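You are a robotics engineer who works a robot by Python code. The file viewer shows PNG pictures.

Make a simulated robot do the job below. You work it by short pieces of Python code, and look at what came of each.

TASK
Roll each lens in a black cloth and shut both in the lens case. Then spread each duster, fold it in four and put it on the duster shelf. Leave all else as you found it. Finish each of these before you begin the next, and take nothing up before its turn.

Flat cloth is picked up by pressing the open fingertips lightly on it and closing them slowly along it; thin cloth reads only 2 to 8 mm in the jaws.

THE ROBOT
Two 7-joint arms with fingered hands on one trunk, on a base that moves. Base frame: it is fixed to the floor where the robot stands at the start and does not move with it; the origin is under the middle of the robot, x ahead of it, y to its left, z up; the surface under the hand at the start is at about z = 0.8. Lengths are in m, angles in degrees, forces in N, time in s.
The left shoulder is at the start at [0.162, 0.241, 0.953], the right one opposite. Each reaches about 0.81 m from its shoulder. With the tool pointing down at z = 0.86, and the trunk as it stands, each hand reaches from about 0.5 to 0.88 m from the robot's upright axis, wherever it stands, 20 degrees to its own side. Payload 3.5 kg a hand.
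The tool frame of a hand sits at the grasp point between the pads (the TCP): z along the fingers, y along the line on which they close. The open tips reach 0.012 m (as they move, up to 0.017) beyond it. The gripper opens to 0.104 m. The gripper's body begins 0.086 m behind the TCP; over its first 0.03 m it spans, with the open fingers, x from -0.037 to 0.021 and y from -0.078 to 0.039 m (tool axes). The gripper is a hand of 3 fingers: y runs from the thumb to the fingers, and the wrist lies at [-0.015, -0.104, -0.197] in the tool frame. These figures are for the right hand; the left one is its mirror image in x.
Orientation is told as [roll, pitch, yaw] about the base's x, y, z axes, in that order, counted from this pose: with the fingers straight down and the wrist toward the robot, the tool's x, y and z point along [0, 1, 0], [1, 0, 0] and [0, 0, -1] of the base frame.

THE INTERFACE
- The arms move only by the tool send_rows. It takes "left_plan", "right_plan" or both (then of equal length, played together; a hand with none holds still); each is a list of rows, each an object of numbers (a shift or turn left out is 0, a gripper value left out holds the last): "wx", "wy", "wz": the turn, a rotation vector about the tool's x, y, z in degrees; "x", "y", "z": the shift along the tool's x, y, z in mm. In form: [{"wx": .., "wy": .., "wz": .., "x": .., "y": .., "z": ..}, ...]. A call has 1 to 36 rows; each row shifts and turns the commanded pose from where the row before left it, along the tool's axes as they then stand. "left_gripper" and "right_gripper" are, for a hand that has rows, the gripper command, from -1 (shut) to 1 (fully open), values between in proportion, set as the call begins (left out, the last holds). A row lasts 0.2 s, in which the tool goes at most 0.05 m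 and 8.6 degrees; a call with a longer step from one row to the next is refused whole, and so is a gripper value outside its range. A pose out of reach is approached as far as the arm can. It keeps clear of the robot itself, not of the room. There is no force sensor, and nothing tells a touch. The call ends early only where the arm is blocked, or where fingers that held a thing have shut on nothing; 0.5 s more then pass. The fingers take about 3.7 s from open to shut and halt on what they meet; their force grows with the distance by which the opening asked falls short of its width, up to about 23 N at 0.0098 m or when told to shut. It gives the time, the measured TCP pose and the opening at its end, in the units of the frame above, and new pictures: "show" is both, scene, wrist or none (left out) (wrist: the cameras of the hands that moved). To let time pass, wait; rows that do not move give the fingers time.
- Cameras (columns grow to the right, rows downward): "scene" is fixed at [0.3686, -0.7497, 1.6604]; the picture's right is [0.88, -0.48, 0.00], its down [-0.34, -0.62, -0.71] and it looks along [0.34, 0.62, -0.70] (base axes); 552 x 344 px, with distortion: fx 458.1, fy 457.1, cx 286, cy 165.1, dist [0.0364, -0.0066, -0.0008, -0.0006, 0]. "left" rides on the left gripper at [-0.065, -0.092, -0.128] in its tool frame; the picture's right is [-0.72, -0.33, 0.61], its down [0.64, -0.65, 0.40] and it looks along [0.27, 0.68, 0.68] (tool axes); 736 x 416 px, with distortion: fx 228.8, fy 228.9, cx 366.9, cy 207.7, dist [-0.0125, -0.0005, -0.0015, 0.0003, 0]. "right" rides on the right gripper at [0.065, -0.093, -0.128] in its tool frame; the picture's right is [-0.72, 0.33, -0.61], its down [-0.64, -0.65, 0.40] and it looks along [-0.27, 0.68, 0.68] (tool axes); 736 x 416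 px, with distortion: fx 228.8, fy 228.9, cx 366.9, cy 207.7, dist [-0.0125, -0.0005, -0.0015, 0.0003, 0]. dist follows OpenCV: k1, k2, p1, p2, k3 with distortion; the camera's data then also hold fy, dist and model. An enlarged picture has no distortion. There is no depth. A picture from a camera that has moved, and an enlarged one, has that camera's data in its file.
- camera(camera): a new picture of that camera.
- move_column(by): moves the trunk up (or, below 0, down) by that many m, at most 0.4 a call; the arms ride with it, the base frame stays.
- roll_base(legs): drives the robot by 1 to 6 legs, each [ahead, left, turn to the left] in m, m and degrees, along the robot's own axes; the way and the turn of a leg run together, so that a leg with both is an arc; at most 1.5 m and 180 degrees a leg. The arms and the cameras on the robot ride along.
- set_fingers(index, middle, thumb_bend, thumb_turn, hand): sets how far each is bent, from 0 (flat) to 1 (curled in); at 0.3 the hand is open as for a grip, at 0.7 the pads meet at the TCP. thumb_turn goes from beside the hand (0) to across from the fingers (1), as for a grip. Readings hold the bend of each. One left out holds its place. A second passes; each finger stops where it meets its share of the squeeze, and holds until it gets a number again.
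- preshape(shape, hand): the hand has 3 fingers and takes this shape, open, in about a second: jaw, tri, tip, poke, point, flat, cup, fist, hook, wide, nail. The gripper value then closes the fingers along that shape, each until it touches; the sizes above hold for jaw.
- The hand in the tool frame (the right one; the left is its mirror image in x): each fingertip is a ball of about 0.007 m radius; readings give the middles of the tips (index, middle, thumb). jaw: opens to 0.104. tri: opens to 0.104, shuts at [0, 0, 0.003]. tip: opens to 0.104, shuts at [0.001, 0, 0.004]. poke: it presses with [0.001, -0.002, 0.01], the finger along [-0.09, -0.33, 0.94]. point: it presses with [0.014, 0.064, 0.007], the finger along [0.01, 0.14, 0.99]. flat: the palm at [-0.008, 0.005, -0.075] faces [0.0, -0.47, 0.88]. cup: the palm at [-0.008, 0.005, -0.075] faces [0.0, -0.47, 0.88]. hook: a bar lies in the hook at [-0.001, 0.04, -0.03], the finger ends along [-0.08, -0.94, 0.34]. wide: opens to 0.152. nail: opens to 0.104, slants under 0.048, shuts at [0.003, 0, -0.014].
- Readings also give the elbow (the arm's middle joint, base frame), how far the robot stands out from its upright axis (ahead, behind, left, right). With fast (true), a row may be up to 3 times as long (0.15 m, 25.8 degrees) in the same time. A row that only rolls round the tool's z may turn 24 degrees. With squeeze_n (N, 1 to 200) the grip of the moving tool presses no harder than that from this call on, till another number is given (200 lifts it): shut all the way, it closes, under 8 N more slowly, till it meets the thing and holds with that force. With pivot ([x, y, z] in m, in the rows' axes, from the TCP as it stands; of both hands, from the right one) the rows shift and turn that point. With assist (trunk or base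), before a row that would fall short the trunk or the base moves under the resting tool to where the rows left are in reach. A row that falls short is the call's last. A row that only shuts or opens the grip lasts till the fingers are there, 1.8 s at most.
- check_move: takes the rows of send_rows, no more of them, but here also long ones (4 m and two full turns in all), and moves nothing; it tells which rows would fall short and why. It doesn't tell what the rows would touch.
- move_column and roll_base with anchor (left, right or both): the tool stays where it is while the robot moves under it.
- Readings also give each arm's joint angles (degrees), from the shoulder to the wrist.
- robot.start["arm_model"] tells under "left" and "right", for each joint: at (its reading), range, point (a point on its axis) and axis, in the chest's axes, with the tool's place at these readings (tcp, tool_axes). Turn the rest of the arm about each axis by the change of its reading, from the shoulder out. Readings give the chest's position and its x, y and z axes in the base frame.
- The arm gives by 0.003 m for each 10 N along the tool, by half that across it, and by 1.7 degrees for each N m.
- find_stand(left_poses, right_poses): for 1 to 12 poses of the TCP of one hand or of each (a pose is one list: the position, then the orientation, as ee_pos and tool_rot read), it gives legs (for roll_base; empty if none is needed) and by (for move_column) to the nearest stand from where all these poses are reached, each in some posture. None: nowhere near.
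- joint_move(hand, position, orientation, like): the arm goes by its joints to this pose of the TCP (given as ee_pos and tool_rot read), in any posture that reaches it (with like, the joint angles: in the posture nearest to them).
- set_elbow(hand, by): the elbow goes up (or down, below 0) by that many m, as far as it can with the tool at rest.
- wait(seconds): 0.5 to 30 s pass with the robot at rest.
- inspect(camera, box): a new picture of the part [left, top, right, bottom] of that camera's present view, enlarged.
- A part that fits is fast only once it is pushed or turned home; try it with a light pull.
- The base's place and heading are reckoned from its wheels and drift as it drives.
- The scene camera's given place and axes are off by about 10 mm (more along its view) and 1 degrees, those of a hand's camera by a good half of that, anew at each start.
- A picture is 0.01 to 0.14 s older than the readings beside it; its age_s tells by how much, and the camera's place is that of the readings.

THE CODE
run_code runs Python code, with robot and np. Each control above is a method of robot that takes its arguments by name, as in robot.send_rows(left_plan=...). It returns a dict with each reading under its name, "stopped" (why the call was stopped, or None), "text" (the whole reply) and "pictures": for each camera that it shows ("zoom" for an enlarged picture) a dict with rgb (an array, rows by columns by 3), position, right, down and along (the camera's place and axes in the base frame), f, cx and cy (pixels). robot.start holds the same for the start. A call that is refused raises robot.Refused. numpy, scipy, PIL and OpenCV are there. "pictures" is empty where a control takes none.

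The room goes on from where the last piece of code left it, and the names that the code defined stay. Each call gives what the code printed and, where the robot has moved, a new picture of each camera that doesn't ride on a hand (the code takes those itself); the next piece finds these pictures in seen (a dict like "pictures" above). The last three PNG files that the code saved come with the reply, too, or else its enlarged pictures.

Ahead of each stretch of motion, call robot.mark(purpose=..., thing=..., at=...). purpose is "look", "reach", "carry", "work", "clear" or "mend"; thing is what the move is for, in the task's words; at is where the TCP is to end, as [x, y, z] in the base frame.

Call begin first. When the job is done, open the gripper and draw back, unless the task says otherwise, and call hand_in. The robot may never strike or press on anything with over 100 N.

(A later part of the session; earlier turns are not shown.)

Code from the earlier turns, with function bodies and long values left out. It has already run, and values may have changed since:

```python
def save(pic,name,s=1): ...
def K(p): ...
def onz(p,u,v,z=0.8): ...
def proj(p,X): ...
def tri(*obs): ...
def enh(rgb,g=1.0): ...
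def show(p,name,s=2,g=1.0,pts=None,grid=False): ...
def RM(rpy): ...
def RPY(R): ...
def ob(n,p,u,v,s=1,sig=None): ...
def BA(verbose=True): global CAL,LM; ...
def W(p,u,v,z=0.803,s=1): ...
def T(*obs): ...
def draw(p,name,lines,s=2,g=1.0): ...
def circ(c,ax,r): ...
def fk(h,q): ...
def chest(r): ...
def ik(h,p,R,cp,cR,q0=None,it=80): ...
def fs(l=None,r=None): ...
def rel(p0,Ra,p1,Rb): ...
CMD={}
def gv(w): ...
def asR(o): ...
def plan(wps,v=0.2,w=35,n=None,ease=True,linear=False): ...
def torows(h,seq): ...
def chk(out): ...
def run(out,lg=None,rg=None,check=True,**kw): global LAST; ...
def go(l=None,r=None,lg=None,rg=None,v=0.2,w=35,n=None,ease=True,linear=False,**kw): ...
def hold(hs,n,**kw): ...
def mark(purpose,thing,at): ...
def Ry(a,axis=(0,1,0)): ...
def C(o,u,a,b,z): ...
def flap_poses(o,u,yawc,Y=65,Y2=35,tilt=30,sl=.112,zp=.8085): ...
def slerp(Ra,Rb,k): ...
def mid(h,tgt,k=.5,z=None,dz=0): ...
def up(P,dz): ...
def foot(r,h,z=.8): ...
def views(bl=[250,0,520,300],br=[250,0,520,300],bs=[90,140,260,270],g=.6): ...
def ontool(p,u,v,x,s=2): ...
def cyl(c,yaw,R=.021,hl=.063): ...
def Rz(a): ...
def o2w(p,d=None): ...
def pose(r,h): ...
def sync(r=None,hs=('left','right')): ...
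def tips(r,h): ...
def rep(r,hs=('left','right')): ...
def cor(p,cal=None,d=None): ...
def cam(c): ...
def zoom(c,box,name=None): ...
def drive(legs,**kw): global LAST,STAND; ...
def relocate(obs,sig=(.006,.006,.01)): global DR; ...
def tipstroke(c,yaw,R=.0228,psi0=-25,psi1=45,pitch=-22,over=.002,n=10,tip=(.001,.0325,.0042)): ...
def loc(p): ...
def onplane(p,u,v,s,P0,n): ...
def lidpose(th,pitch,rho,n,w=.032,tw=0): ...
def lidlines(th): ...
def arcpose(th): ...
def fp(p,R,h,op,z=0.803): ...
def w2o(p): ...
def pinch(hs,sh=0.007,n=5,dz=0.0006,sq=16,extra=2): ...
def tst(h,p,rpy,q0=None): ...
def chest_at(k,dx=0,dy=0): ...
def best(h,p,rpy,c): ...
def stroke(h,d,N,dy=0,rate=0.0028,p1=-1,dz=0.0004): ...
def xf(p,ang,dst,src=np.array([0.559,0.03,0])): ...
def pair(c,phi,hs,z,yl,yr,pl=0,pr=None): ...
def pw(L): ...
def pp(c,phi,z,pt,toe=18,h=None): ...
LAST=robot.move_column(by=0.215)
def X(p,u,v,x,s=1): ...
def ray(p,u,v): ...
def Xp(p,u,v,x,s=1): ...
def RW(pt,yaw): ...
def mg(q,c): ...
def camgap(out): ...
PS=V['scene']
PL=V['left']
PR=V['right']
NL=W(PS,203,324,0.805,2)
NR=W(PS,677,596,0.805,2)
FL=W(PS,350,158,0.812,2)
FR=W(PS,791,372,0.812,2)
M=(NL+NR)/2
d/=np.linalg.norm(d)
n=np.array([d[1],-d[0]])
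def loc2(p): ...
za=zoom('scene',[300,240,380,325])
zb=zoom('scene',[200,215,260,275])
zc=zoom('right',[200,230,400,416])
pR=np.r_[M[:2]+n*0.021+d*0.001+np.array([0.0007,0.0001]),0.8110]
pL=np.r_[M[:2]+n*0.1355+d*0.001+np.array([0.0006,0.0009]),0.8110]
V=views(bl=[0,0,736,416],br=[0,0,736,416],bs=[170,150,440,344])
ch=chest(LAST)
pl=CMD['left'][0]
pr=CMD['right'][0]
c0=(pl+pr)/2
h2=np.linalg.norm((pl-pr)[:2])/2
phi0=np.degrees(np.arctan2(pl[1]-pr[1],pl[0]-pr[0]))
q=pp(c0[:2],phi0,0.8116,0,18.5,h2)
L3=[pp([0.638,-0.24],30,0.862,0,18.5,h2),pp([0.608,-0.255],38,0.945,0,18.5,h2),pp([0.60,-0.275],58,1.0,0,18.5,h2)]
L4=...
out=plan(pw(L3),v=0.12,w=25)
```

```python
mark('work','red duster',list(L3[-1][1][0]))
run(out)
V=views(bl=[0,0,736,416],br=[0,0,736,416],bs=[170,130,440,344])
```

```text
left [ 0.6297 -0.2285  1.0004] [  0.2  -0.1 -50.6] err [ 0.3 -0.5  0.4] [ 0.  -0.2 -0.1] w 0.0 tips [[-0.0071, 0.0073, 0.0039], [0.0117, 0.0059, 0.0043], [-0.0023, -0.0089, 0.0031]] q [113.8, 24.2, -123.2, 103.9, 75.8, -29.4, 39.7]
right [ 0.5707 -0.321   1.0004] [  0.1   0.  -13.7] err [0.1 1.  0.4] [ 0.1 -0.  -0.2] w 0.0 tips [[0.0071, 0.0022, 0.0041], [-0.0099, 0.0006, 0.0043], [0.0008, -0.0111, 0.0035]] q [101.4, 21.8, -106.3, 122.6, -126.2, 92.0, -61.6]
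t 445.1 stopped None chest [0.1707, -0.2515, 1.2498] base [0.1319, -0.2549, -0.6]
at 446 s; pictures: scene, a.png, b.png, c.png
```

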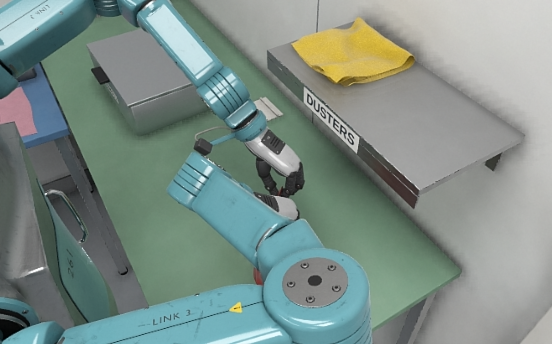

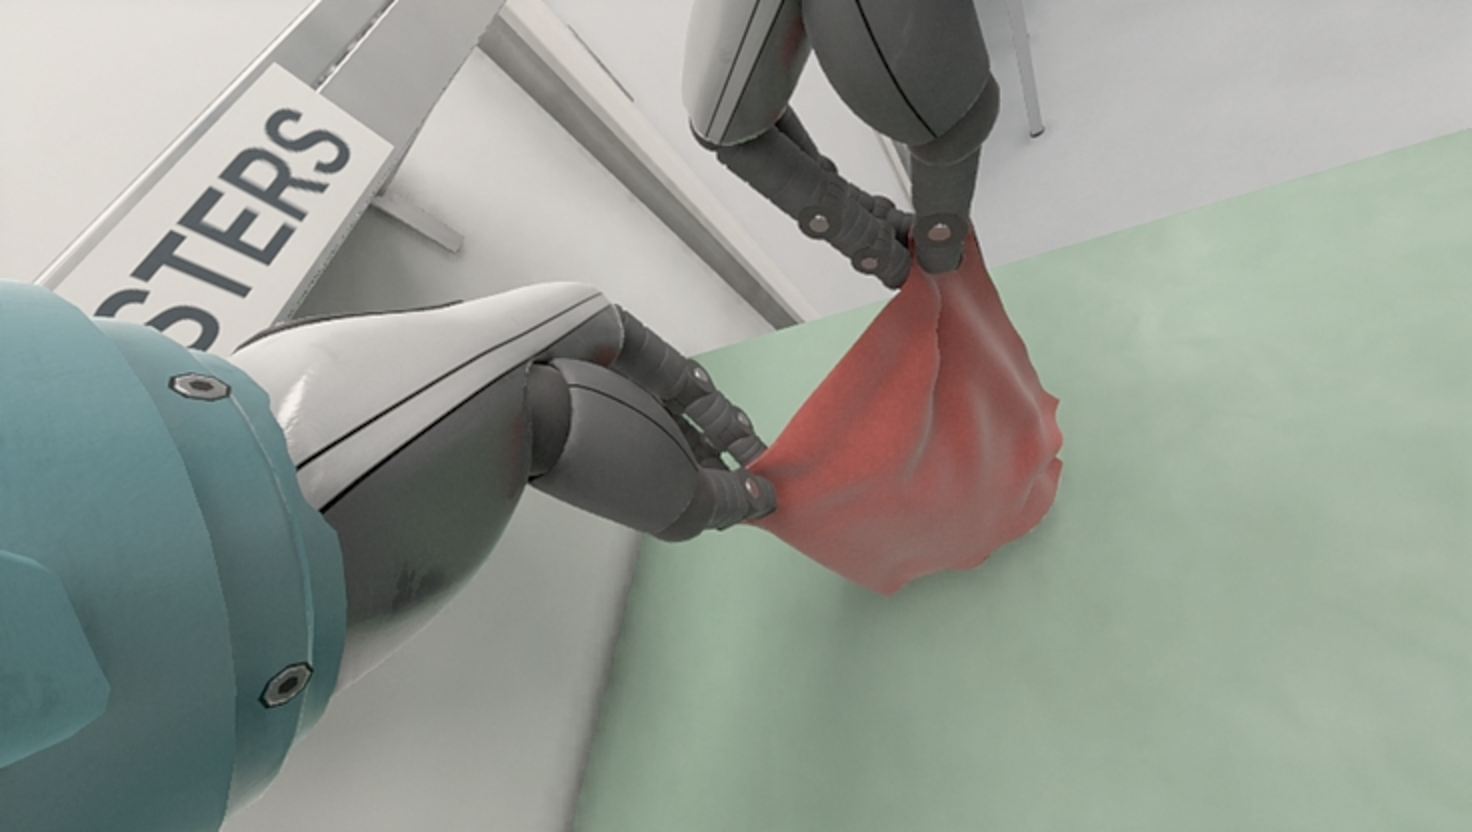

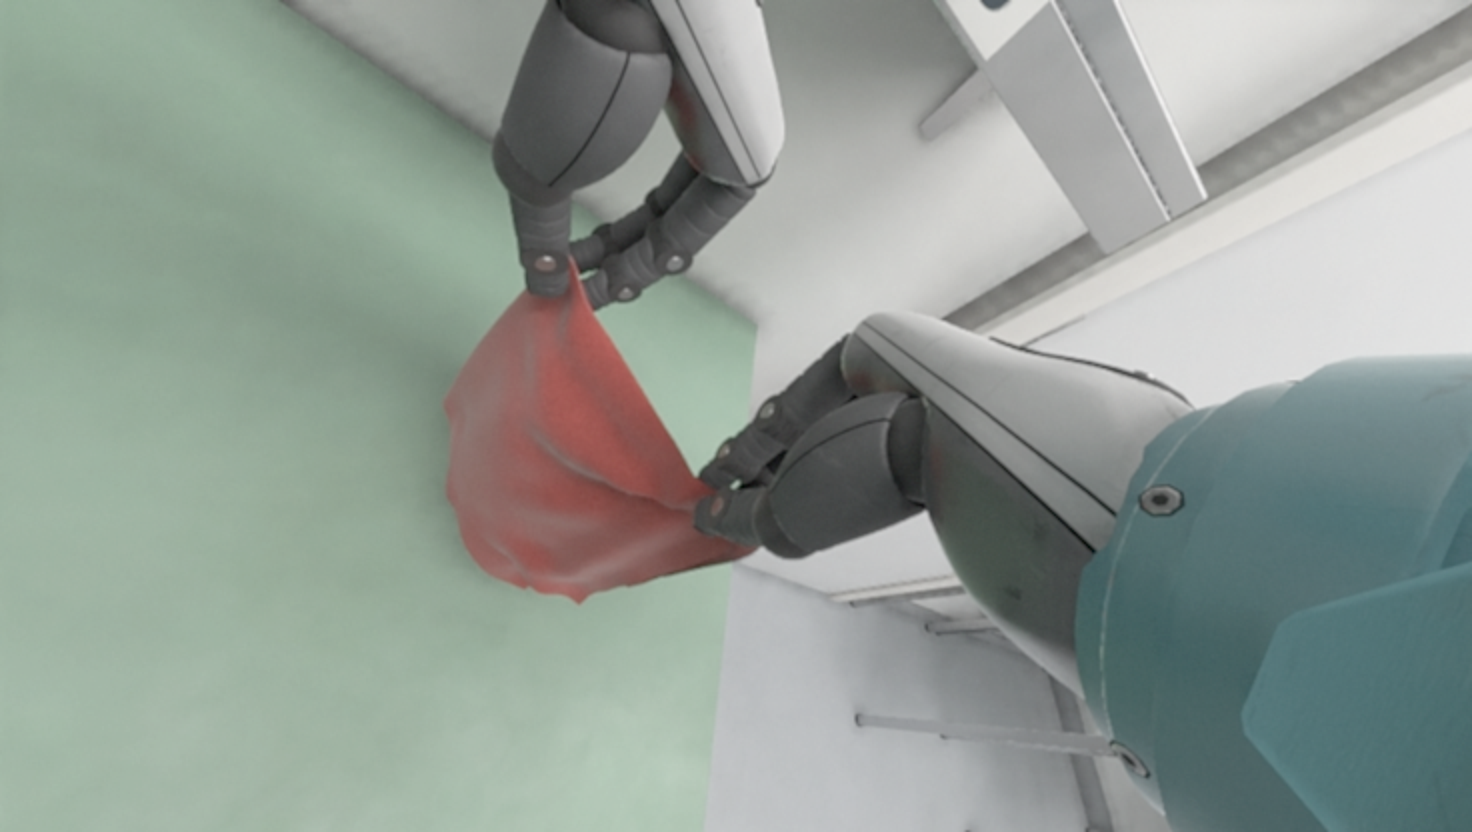

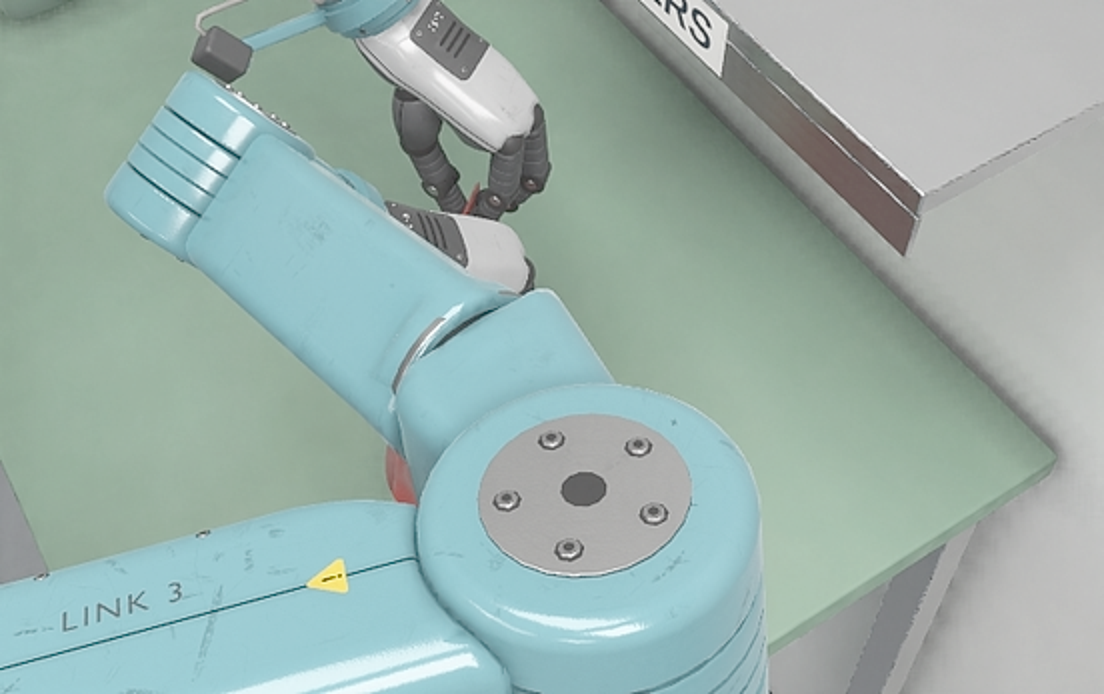

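```python
PL=V['left'];PR=V['right']
print(T((PL,890,597,2),(PR,445,402,2)),T((PL,1057,400,2),(PR,581,603,2)),T((PL,1060,460,2),(PR,530,588,2)))
za=zoom('left',[360,90,560,310]);show(za,'a.png',2,0.6)
zb=zoom('right',[205,120,400,315]);show(zb,'b.png',2,0.6)
```

```text
(array([ 0.6309, -0.2005,  0.8396]), [0.0013, 0.0013]) (array([ 0.5404, -0.3258,  0.8459]), [0.0025, 0.0025]) (array([ 0.5429, -0.2963,  0.8267]), [0.0036, 0.0036])
at 449 s; pictures: a.png, b.png
```

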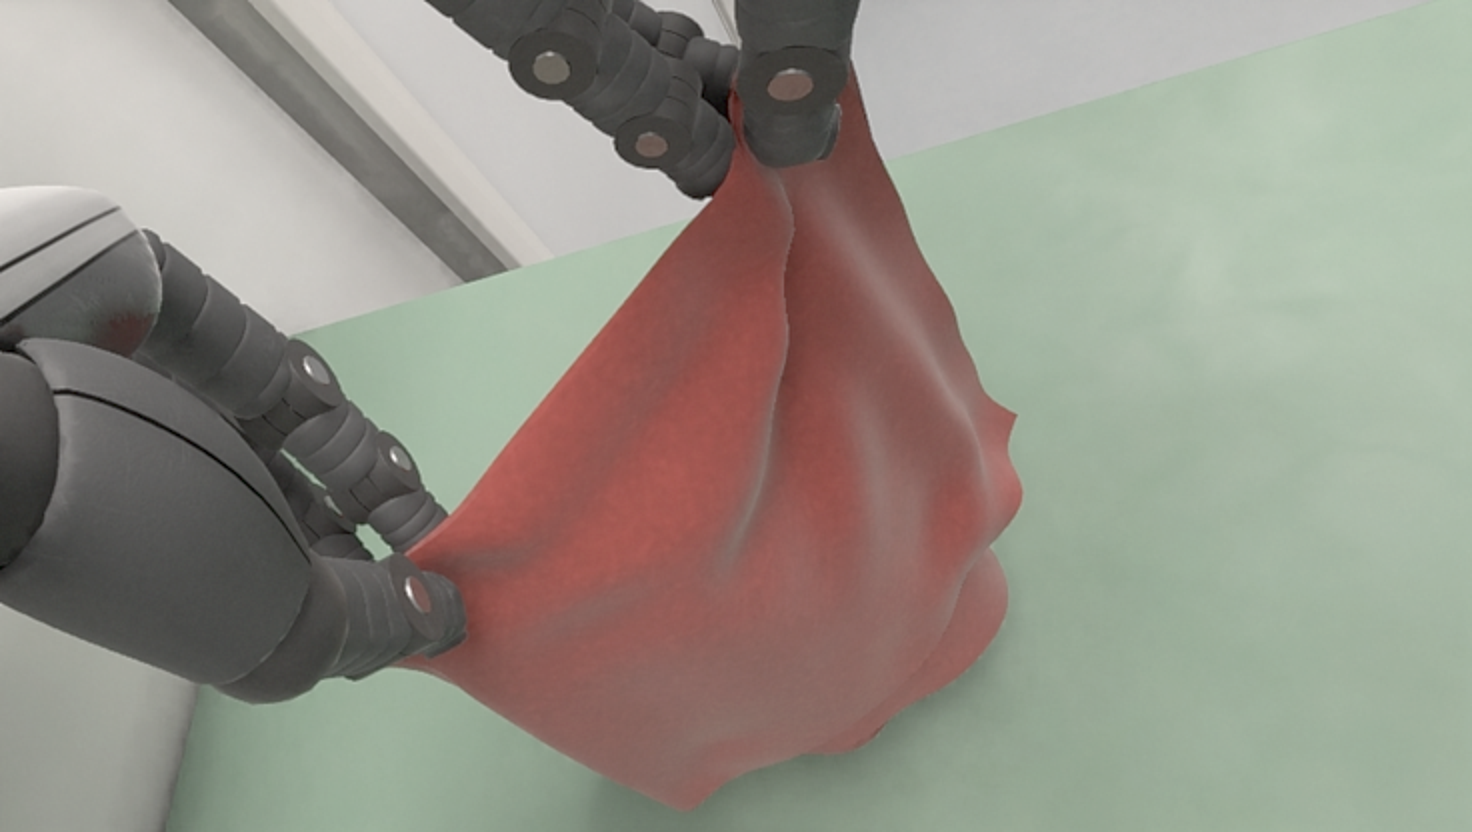

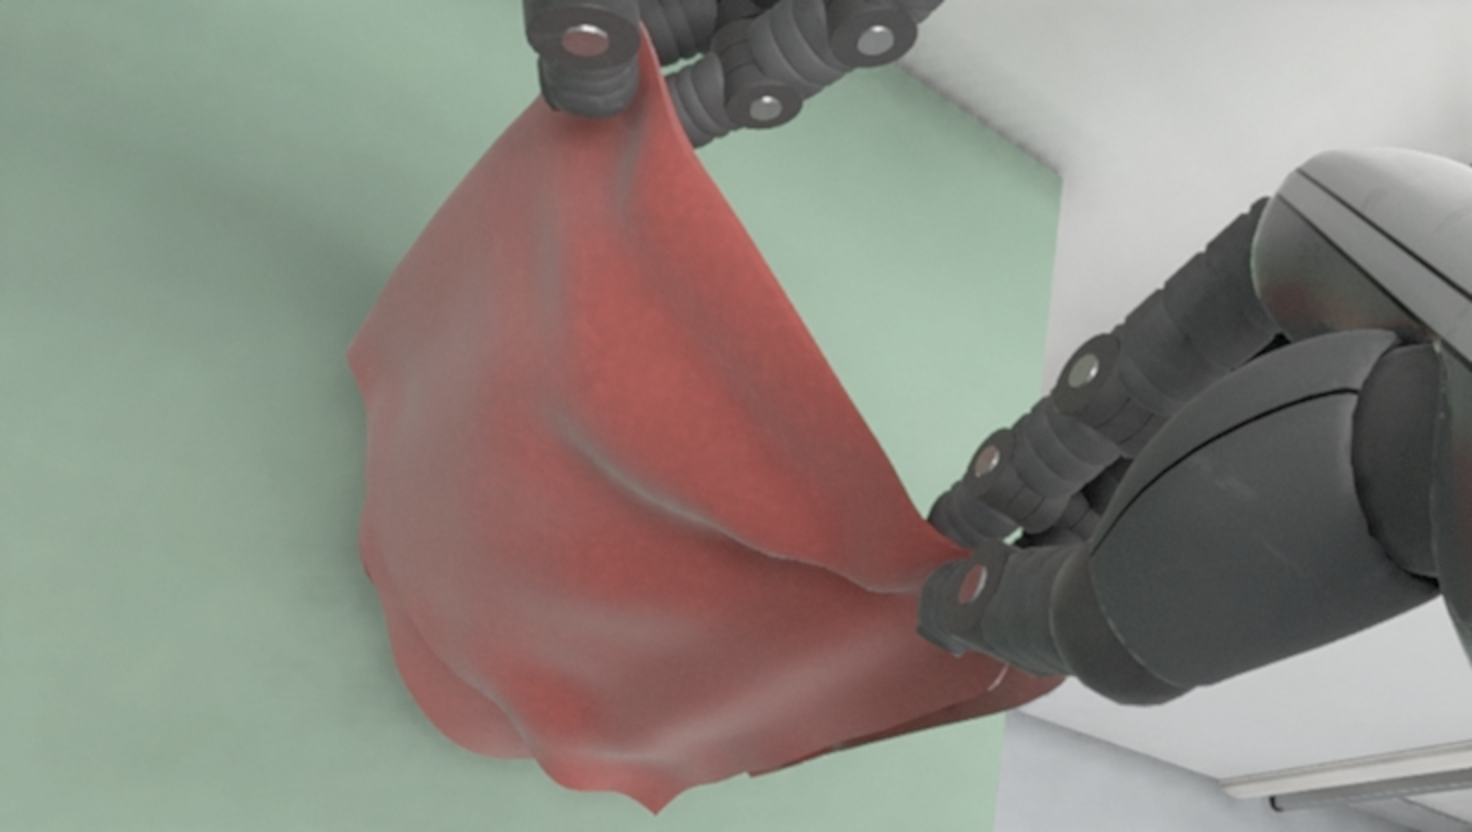

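```python
print('notch',T((za,880,730,2),(zb,368,572,2)))
print('cornerL',T((za,690,810,2),(zb,347,357,2)),'cornerR',T((za,1017,413,2),(zb,657,813,2)))
# epipolar matching along the inner lobe
def epi(pa,ua,pb,curve):
    best_=None
    for (x0,y0),(x1,y1) in zip(curve[:-1],curve[1:]):
        for t in np.linspace(0,1,21):
            P,e=T((pa,*ua,2),(pb,x0+t*(x1-x0),y0+t*(y1-y0),2))
            if best_ is None or e[0]<best_[1]: best_=(P,e[0])
    return best_
lobeR=[(385,610),(395,660),(415,700),(445,735),(485,755),(530,757)]
for ua in [(910,705),(960,675),(995,635),(1006,595),(992,552)]: print(ua,epi(za,ua,zb,lobeR))
outR=[(367,430),(365,500),(360,545),(385,605),(440,660),(500,700),(530,755),(570,787),(620,792)]
for ua in [(740,772),(800,755),(880,710),(940,640),(965,575),(1020,500)]: print('outer',ua,epi(za,ua,zb,outR))
print(LAST['right_elbow'],LAST['left_elbow'])
```

```text
notch (array([ 0.5771, -0.2326,  0.8351]), [0.0003, 0.0003])
cornerL (array([ 0.6279, -0.2001,  0.8426]), [0.0007, 0.0007]) cornerR (array([ 0.539 , -0.3256,  0.8481]), [0.0003, 0.0003])
(910, 705) (array([ 0.5696, -0.2408,  0.8343]), 0.0003)
(960, 675) (array([ 0.5552, -0.2476,  0.8505]), 0.0)
(995, 635) (array([ 0.542 , -0.2473,  0.8996]), 0.0)
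(1006, 595) (array([ 0.5341, -0.2393,  0.9614]), 0.0)
(992, 552) (array([ 0.5504, -0.2956,  0.8092]), 0.0004)
outer (740, 772) (array([ 0.6156, -0.2141,  0.8329]), 0.0017)
outer (800, 755) (array([ 0.5936, -0.2204,  0.855 ]), 0.0)
outer (880, 710) (array([ 0.5642, -0.228 ,  0.9015]), 0.0)
outer (940, 640) (array([ 0.5427, -0.23  ,  0.9666]), 0.0)
outer (965, 575) (array([ 0.5342, -0.2295,  1.0049]), 0.0)
outer (1020, 500) (array([ 0.5264, -0.2302,  1.0291]), 0.0)
[0.479, -0.579, 1.27] [0.467, 0.09, 1.323]
at 449 s; pictures: none, as the robot has not moved
```

```python
L4a=[pp([0.612,-0.30],80,1.075,-4,18.5,h2),pp([0.635,-0.325],92.3,1.19,-14,18.5,h2)]
out=plan(pw(L4a),v=0.13,w=25);print(len(out['left']),chk(out),min(camgap(out)))
mark('carry','red duster',list(L4a[-1][1][0]))
run(out)
V=views(bl=[300,60,640,360],br=[130,60,470,360],bs=[255,130,385,280])
```

```text
12 ['every row is in reach'] 0.046
left [ 0.6324 -0.2706  1.1906] [ -0.1 -14.  -16.3] err [-0.3 -1.   0.6] [-0.1  0.  -0.1] w 0.0 tips [[-0.0076, 0.0054, 0.0031], [0.0117, 0.0059, 0.0043], [-0.0004, -0.0086, 0.0025]] q [132.4, 17.9, -108.1, 111.2, 67.9, -61.6, 88.1]
right [ 0.6372 -0.3798  1.1909] [  0.1 -14.1  20.5] err [-0.   0.6  0.9] [ 0.1 -0.1 -0.2] w 0.0 tips [[0.0071, 0.0022, 0.0041], [-0.0099, 0.0006, 0.0043], [0.0008, -0.0111, 0.0035]] q [120.9, 49.3, -97.1, 123.0, -113.5, 62.9, -116.6]
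t 453.7 stopped None chest [0.1707, -0.2517, 1.2504] base [0.1319, -0.2549, -0.6]
at 454 s; pictures: scene, a.png, b.png, c.png
```

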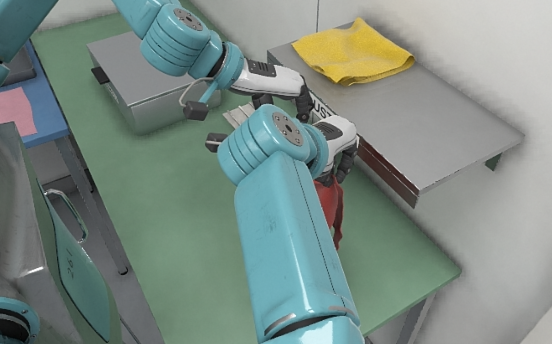

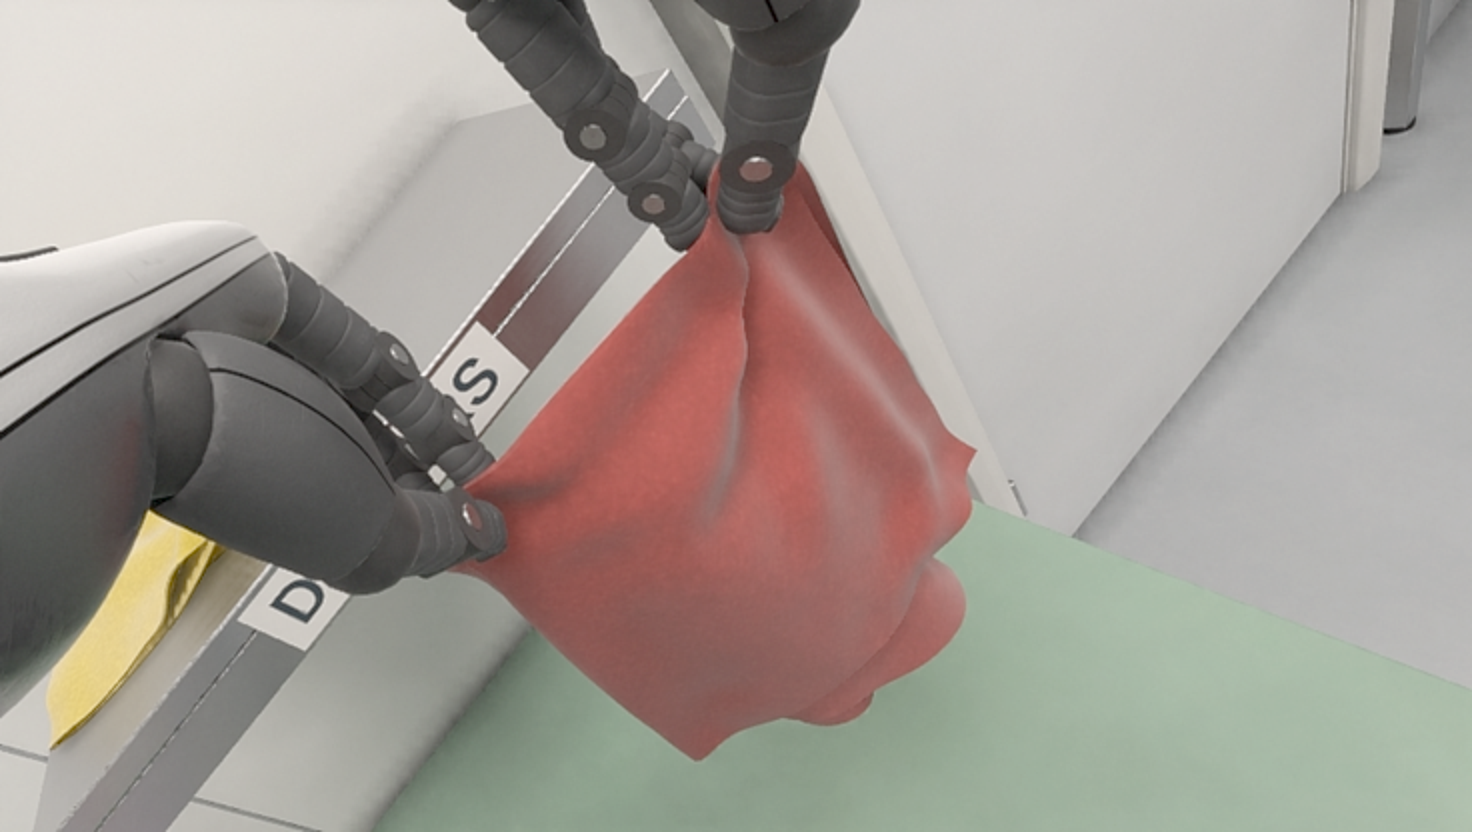

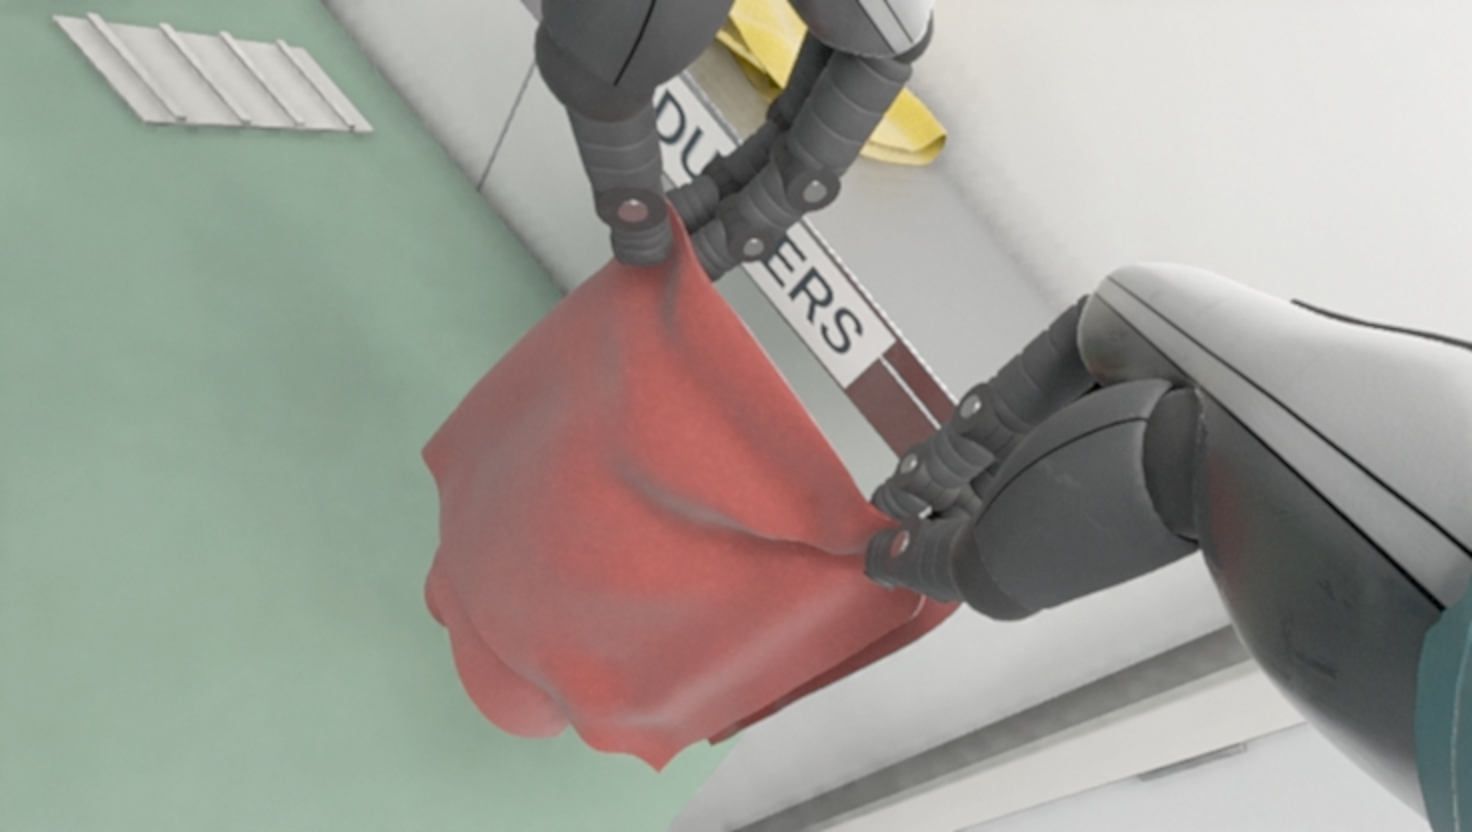

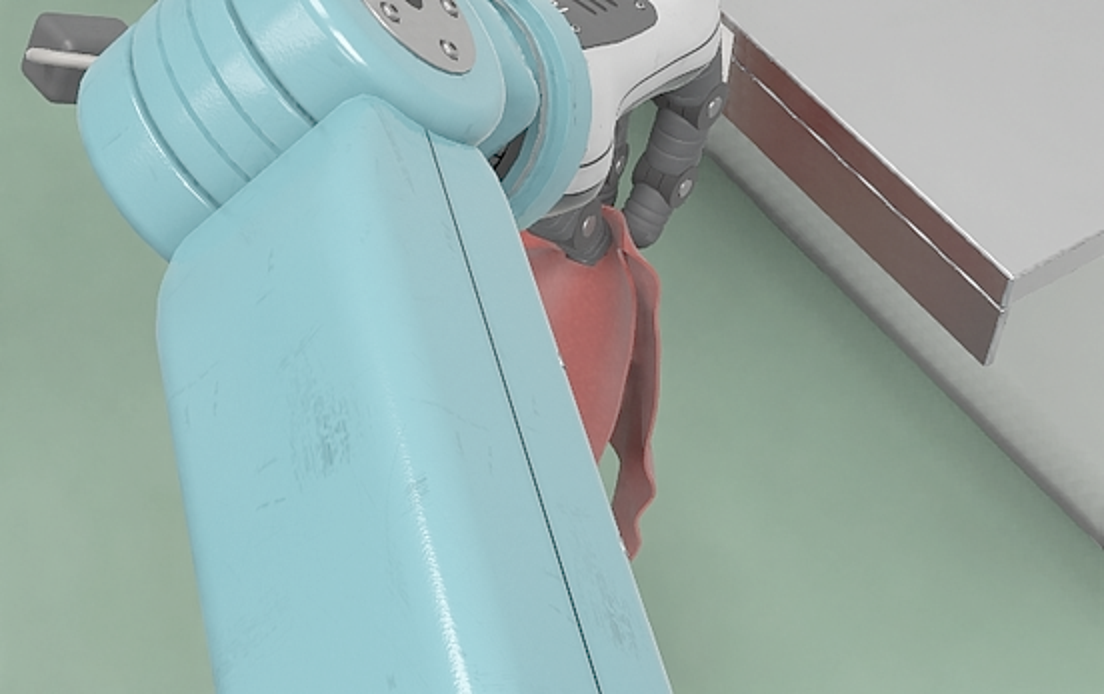

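```python
ch=chest(LAST)
def U(a): return np.array([np.cos(np.radians(a)),np.sin(np.radians(a))])
for phi,Cf in [(42,np.array([0.635,-0.28])),(50,np.array([0.65,-0.28])),(42,np.array([0.65,-0.29]))]:
    dd=U(phi-90);s0=Cf-dd*0.18
    L5=[pp([0.60,-0.26],72,1.10,-5,18.5,h2),pp(s0-dd*0.0,phi,1.0,0,18.5,h2)]+[pp(s0+dd*s,phi,z,0,18.5,h2) for s,z in [(0.035,0.962),(0.085,0.916),(0.14,0.863),(0.18,0.826)]]
    Ct=Cf-dd*0.135+U(phi)*0.07
    print(phi,Cf,[mg(q,ch) for q in L5],Ct,[round(float(best('right',np.r_[Ct,0.815],[0,0,yw],ch)[0]),1) for yw in (phi-90,0,20,phi)],[round(float(best('left',np.r_[Ct,0.812],[0,0,yw],ch)[0]),1) for yw in (phi-90,20,phi)])
```

```text
42 [ 0.635 -0.28 ] [[28.2, 19.0], [24.1, 6.3], [31.8, 11.4], [44.9, 19.4], [49.5, 26.9], [38.7, 26.4]] [ 0.5967 -0.1328] [-127.8, 9.0, 15.7, 21.9] [45.5, 28.7, 16.9]
50 [ 0.65 -0.28] [[28.2, 19.0], [19.0, 12.1], [27.6, 17.3], [41.7, 25.2], [50.0, 27.4], [39.5, 22.7]] [ 0.5916 -0.1396] [-57.2, 10.4, 17.1, 24.2] [42.2, 27.6, 13.3]
42 [ 0.65 -0.29] [[28.2, 19.0], [27.7, 8.9], [35.8, 14.0], [49.4, 22.0], [46.0, 27.7], [34.3, 26.5]] [ 0.6117 -0.1428] [-116.7, 10.4, 17.2, 22.9] [49.4, 30.0, 18.4]
at 454 s; pictures: none, as the robot has not moved
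```

```python
phi=45;Cf=np.array([0.642,-0.285]);dd=U(phi-90);s0=Cf-dd*0.18
L5=[pp([0.595,-0.255],73,1.105,-5,19,h2),pp(s0+np.array([0.004,-0.004]),phi+2,1.02,0,19,h2),pp(s0+dd*0.012,phi,0.985,0,19,h2)]+[pp(s0+dd*s,phi,z,0,19,h2) for s,z in [(0.04,0.958),(0.088,0.914),(0.14,0.863),(0.18,0.827)]]
out=plan(pw(L5),v=0.13,w=28);print(len(out['left']),chk(out),min(camgap(out)))
mark('mend','red duster',list(L5[-1][1][0]))
run(out)
V=views(bl=[0,0,736,416],br=[0,0,736,416],bs=[170,150,440,344])
```

```text
24 ['every row is in reach'] 0.048
left [ 0.68   -0.2465  0.8272] [ -0.2   0.  -63.8] err [-1.3 -0.8  0.2] [-0.1  0.2  0.2] w 0.0 tips [[-0.0076, 0.0054, 0.0031], [0.0117, 0.0059, 0.0043], [-0.0016, -0.009, 0.0035]] q [79.9, 13.8, -110.7, 63.8, 101.3, -26.0, -21.9]
right [ 0.6027 -0.3239  0.8271] [  0.   -0.1 -25.8] err [-0.1  0.4  0.1] [-0.  -0.1  0.2] w 0.0 tips [[0.0071, 0.0022, 0.0041], [-0.0099, 0.0006, 0.0043], [0.0008, -0.0111, 0.0035]] q [81.1, 12.6, -117.2, 96.4, -141.8, 83.5, -51.9]
t 459.6 stopped None chest [0.1706, -0.2515, 1.2497] base [0.1319, -0.2549, -0.6]
at 460 s; pictures: scene, a.png, b.png, c.png
```

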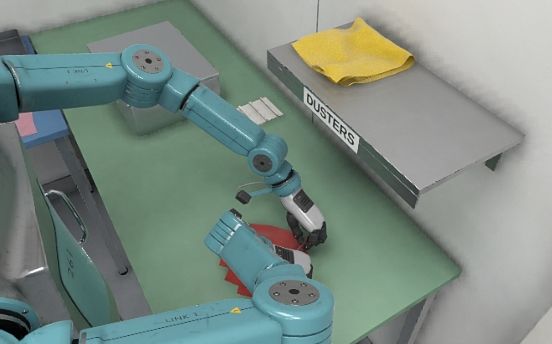

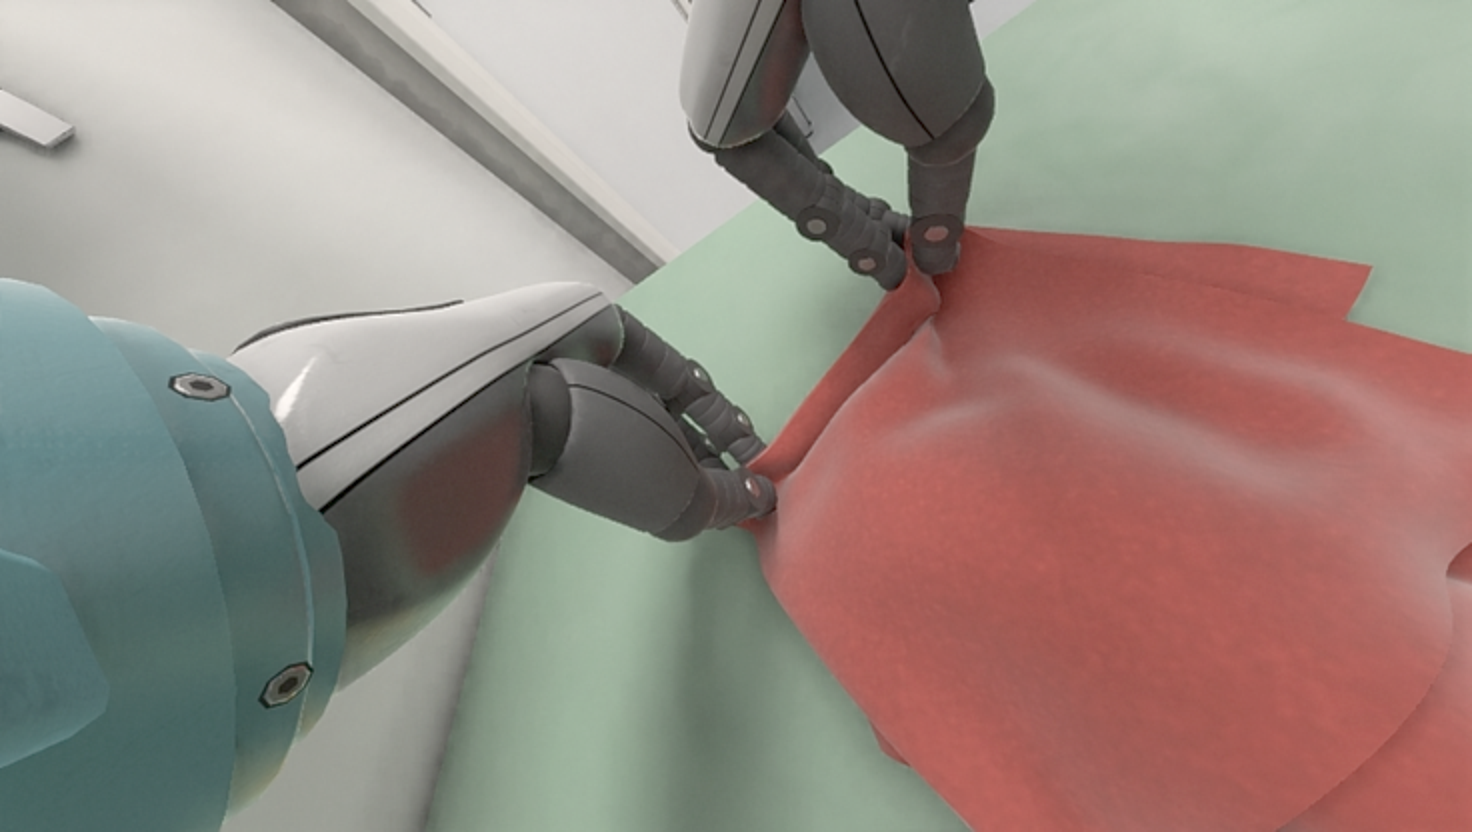

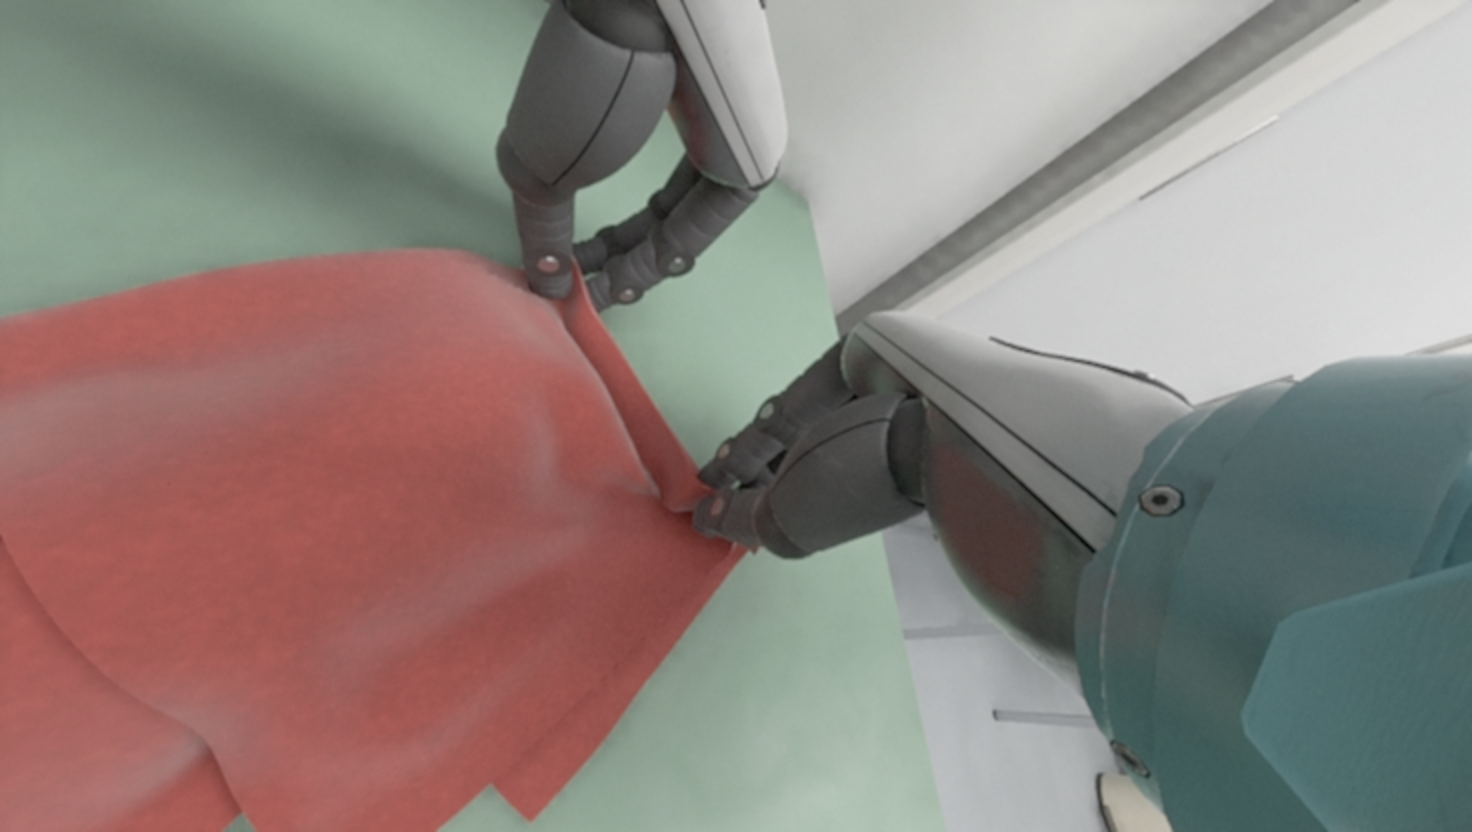

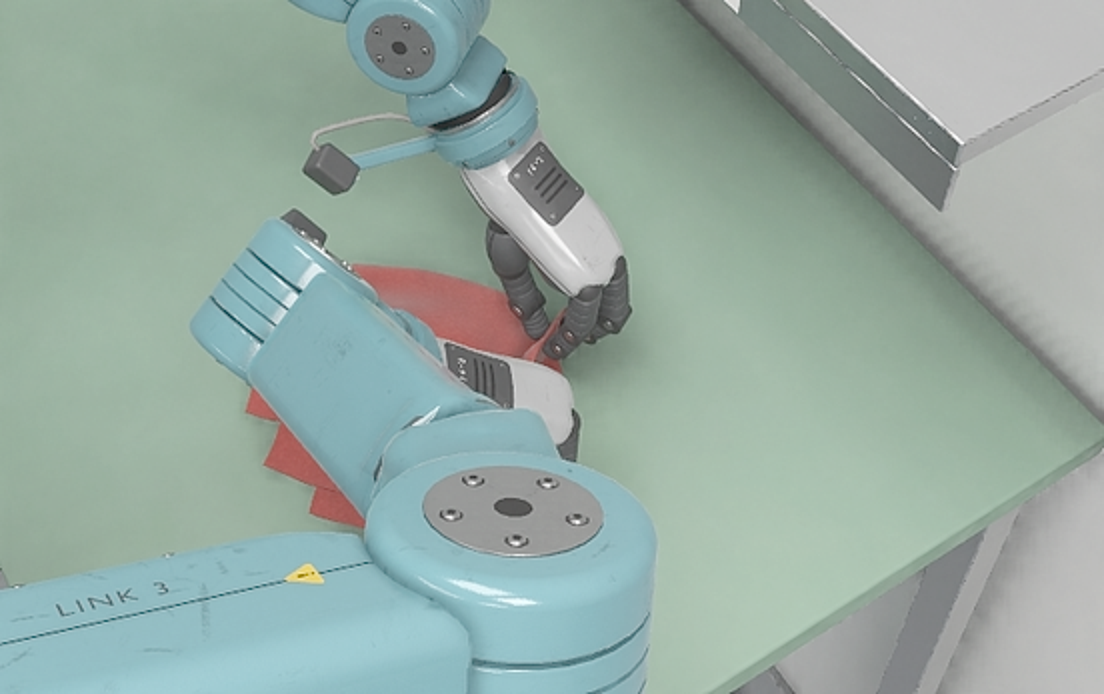

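```python
PS=V['scene'];PL=V['left'];PR=V['right']
print('C2?',W(PL,884,752,0.803,2),'fold edge',[W(PL,*uv,0.818,2) for uv in [(800,630),(880,735),(972,830)]],'end edge',[W(PL,*uv,0.815,2) for uv in [(1280,830),(1400,730),(1450,580)]])
print('R fold',[W(PR,*uv,0.82,2) for uv in [(420,248),(200,270),(0,316)]],'R end',[W(PR,*uv,0.815,2) for uv in [(2,540),(100,675),(205,742)]])
print('corners',[W(PS,*uv,0.805,2) for uv in [(246,411),(263,463),(309,512)]],W(PR,532,820,0.803,2))
dd3=np.r_[dd,0]
o1={h:[(CMD[h][0]+dd3*0.0022*k+np.array([0,0,0.0013*k*k/2]),CMD[h][1]) for k in range(1,6)] for h in ('left','right')}
sv={h:CMD[h] for h in CMD}
for h in o1: CMD[h]=o1[h][-1]
o2=plan({'left':[([0.688,-0.225,0.875],RW(0,-58)),([0.665,-0.10,0.895],RW(0,-35)),([0.63,0.015,0.90],RW(0,-12))],
          'right':[([0.608,-0.315,0.872],RW(0,-22)),([0.60,-0.235,0.885],RW(0,3)),([0.59,-0.14,0.875],RW(0,28))]},v=0.16,w=35)
print(len(o2['left']),camgap(o2))
for h in sv: CMD[h]=sv[h]
print(best('left',[0.63,0.015,0.90],[0,0,-12],ch)[0],best('right',[0.59,-0.14,0.875],[0,0,28],ch)[0])
```

```text
C2? [ 0.645  -0.1613  0.803 ] fold edge [array([ 0.663, -0.193,  0.818]), array([ 0.6394, -0.1673,  0.818 ]), array([ 0.6199, -0.1516,  0.818 ])] end edge [array([ 0.5679, -0.1605,  0.815 ]), array([ 0.5473, -0.177 ,  0.815 ]), array([ 0.5315, -0.2002,  0.815 ])]
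R fold [array([ 0.6672, -0.1978,  0.82  ]), array([ 0.6314, -0.1604,  0.82  ]), array([ 0.606 , -0.1425,  0.82  ])] R end [array([ 0.5639, -0.1616,  0.815 ]), array([ 0.5414, -0.1835,  0.815 ]), array([ 0.5294, -0.2022,  0.815 ])]
corners [array([ 0.4988, -0.1925,  0.805 ]), array([ 0.4936, -0.2301,  0.805 ]), array([ 0.5041, -0.2722,  0.805 ])] [ 0.504  -0.2733  0.803 ]
12 [0.049, 0.052, 0.057, 0.064, 0.073, 0.082, 0.09, 0.096, 0.102, 0.107, 0.11, 0.111]
33.18979821405149 22.374237878962674
at 460 s; pictures: none, as the robot has not moved
```

```python
mark('mend','red duster',[0.59,-0.14,0.875])
run(o1,lg=gv(0.028),rg=gv(0.028))
o2=plan({'left':[([0.688,-0.225,0.875],RW(0,-58)),([0.665,-0.10,0.895],RW(0,-35)),([0.63,0.015,0.90],RW(0,-12))],
          'right':[([0.608,-0.315,0.872],RW(0,-22)),([0.60,-0.24,0.885],RW(0,3)),([0.59,-0.16,0.878],RW(0,26))]},v=0.16,w=35)
print(chk(o2))
run(o2,lg=gv(0.034),rg=gv(0.034))
V=views(bl=[0,0,736,416],br=[0,0,736,416],bs=[170,170,380,330])
```

```text
left [ 0.6886 -0.2539  0.844 ] [ -0.1   0.  -63.8] err [-0.4 -0.4  0.8] [-0.   0.1  0.2] w 0.0301 tips [[-0.006, 0.0223, 0.0044], [0.0115, 0.0209, 0.0042], [0.0003, -0.0223, 0.003]] q [81.2, 12.9, -109.2, 62.8, 101.9, -28.2, -21.9]
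right [ 0.6109 -0.3317  0.8436] [  0.   -0.1 -25.8] err [0.4 0.3 0.4] [-0.  -0.1  0.2] w 0.0273 tips [[0.0068, 0.021, 0.0046], [-0.0108, 0.0207, 0.0041], [0.0, -0.0222, 0.0028]] q [83.4, 14.5, -116.4, 98.2, -140.4, 83.5, -53.4]
t 461.1 stopped None chest [0.1707, -0.2515, 1.2497] base [0.1319, -0.2549, -0.6]
['every row is in reach']
left [0.6293 0.0141 0.8999] [  0.    0.2 -11.9] err [-0.7 -0.9 -0.1] [0.  0.2 0.1] w 0.0347 tips [[-0.0067, 0.0234, 0.0039], [0.0108, 0.0239, 0.0038], [-0.0002, -0.025, 0.003]] q [91.2, 60.4, -114.7, 111.2, 39.8, -41.7, 65.1]
right [ 0.5897 -0.1602  0.8779] [-0.1 -0.2 26.2] err [-0.3 -0.2 -0.1] [-0.  -0.2  0.2] w 0.0325 tips [[0.0058, 0.0236, 0.0034], [-0.0116, 0.0243, 0.0037], [-0.0003, -0.0248, 0.0028]] q [89.3, -0.1, -116.9, 91.3, -140.1, 56.6, -89.1]
t 464.0 stopped None chest [0.1707, -0.2517, 1.2499] base [0.1319, -0.2549, -0.6]
at 464 s; pictures: scene, a.png, b.png, c.png
```

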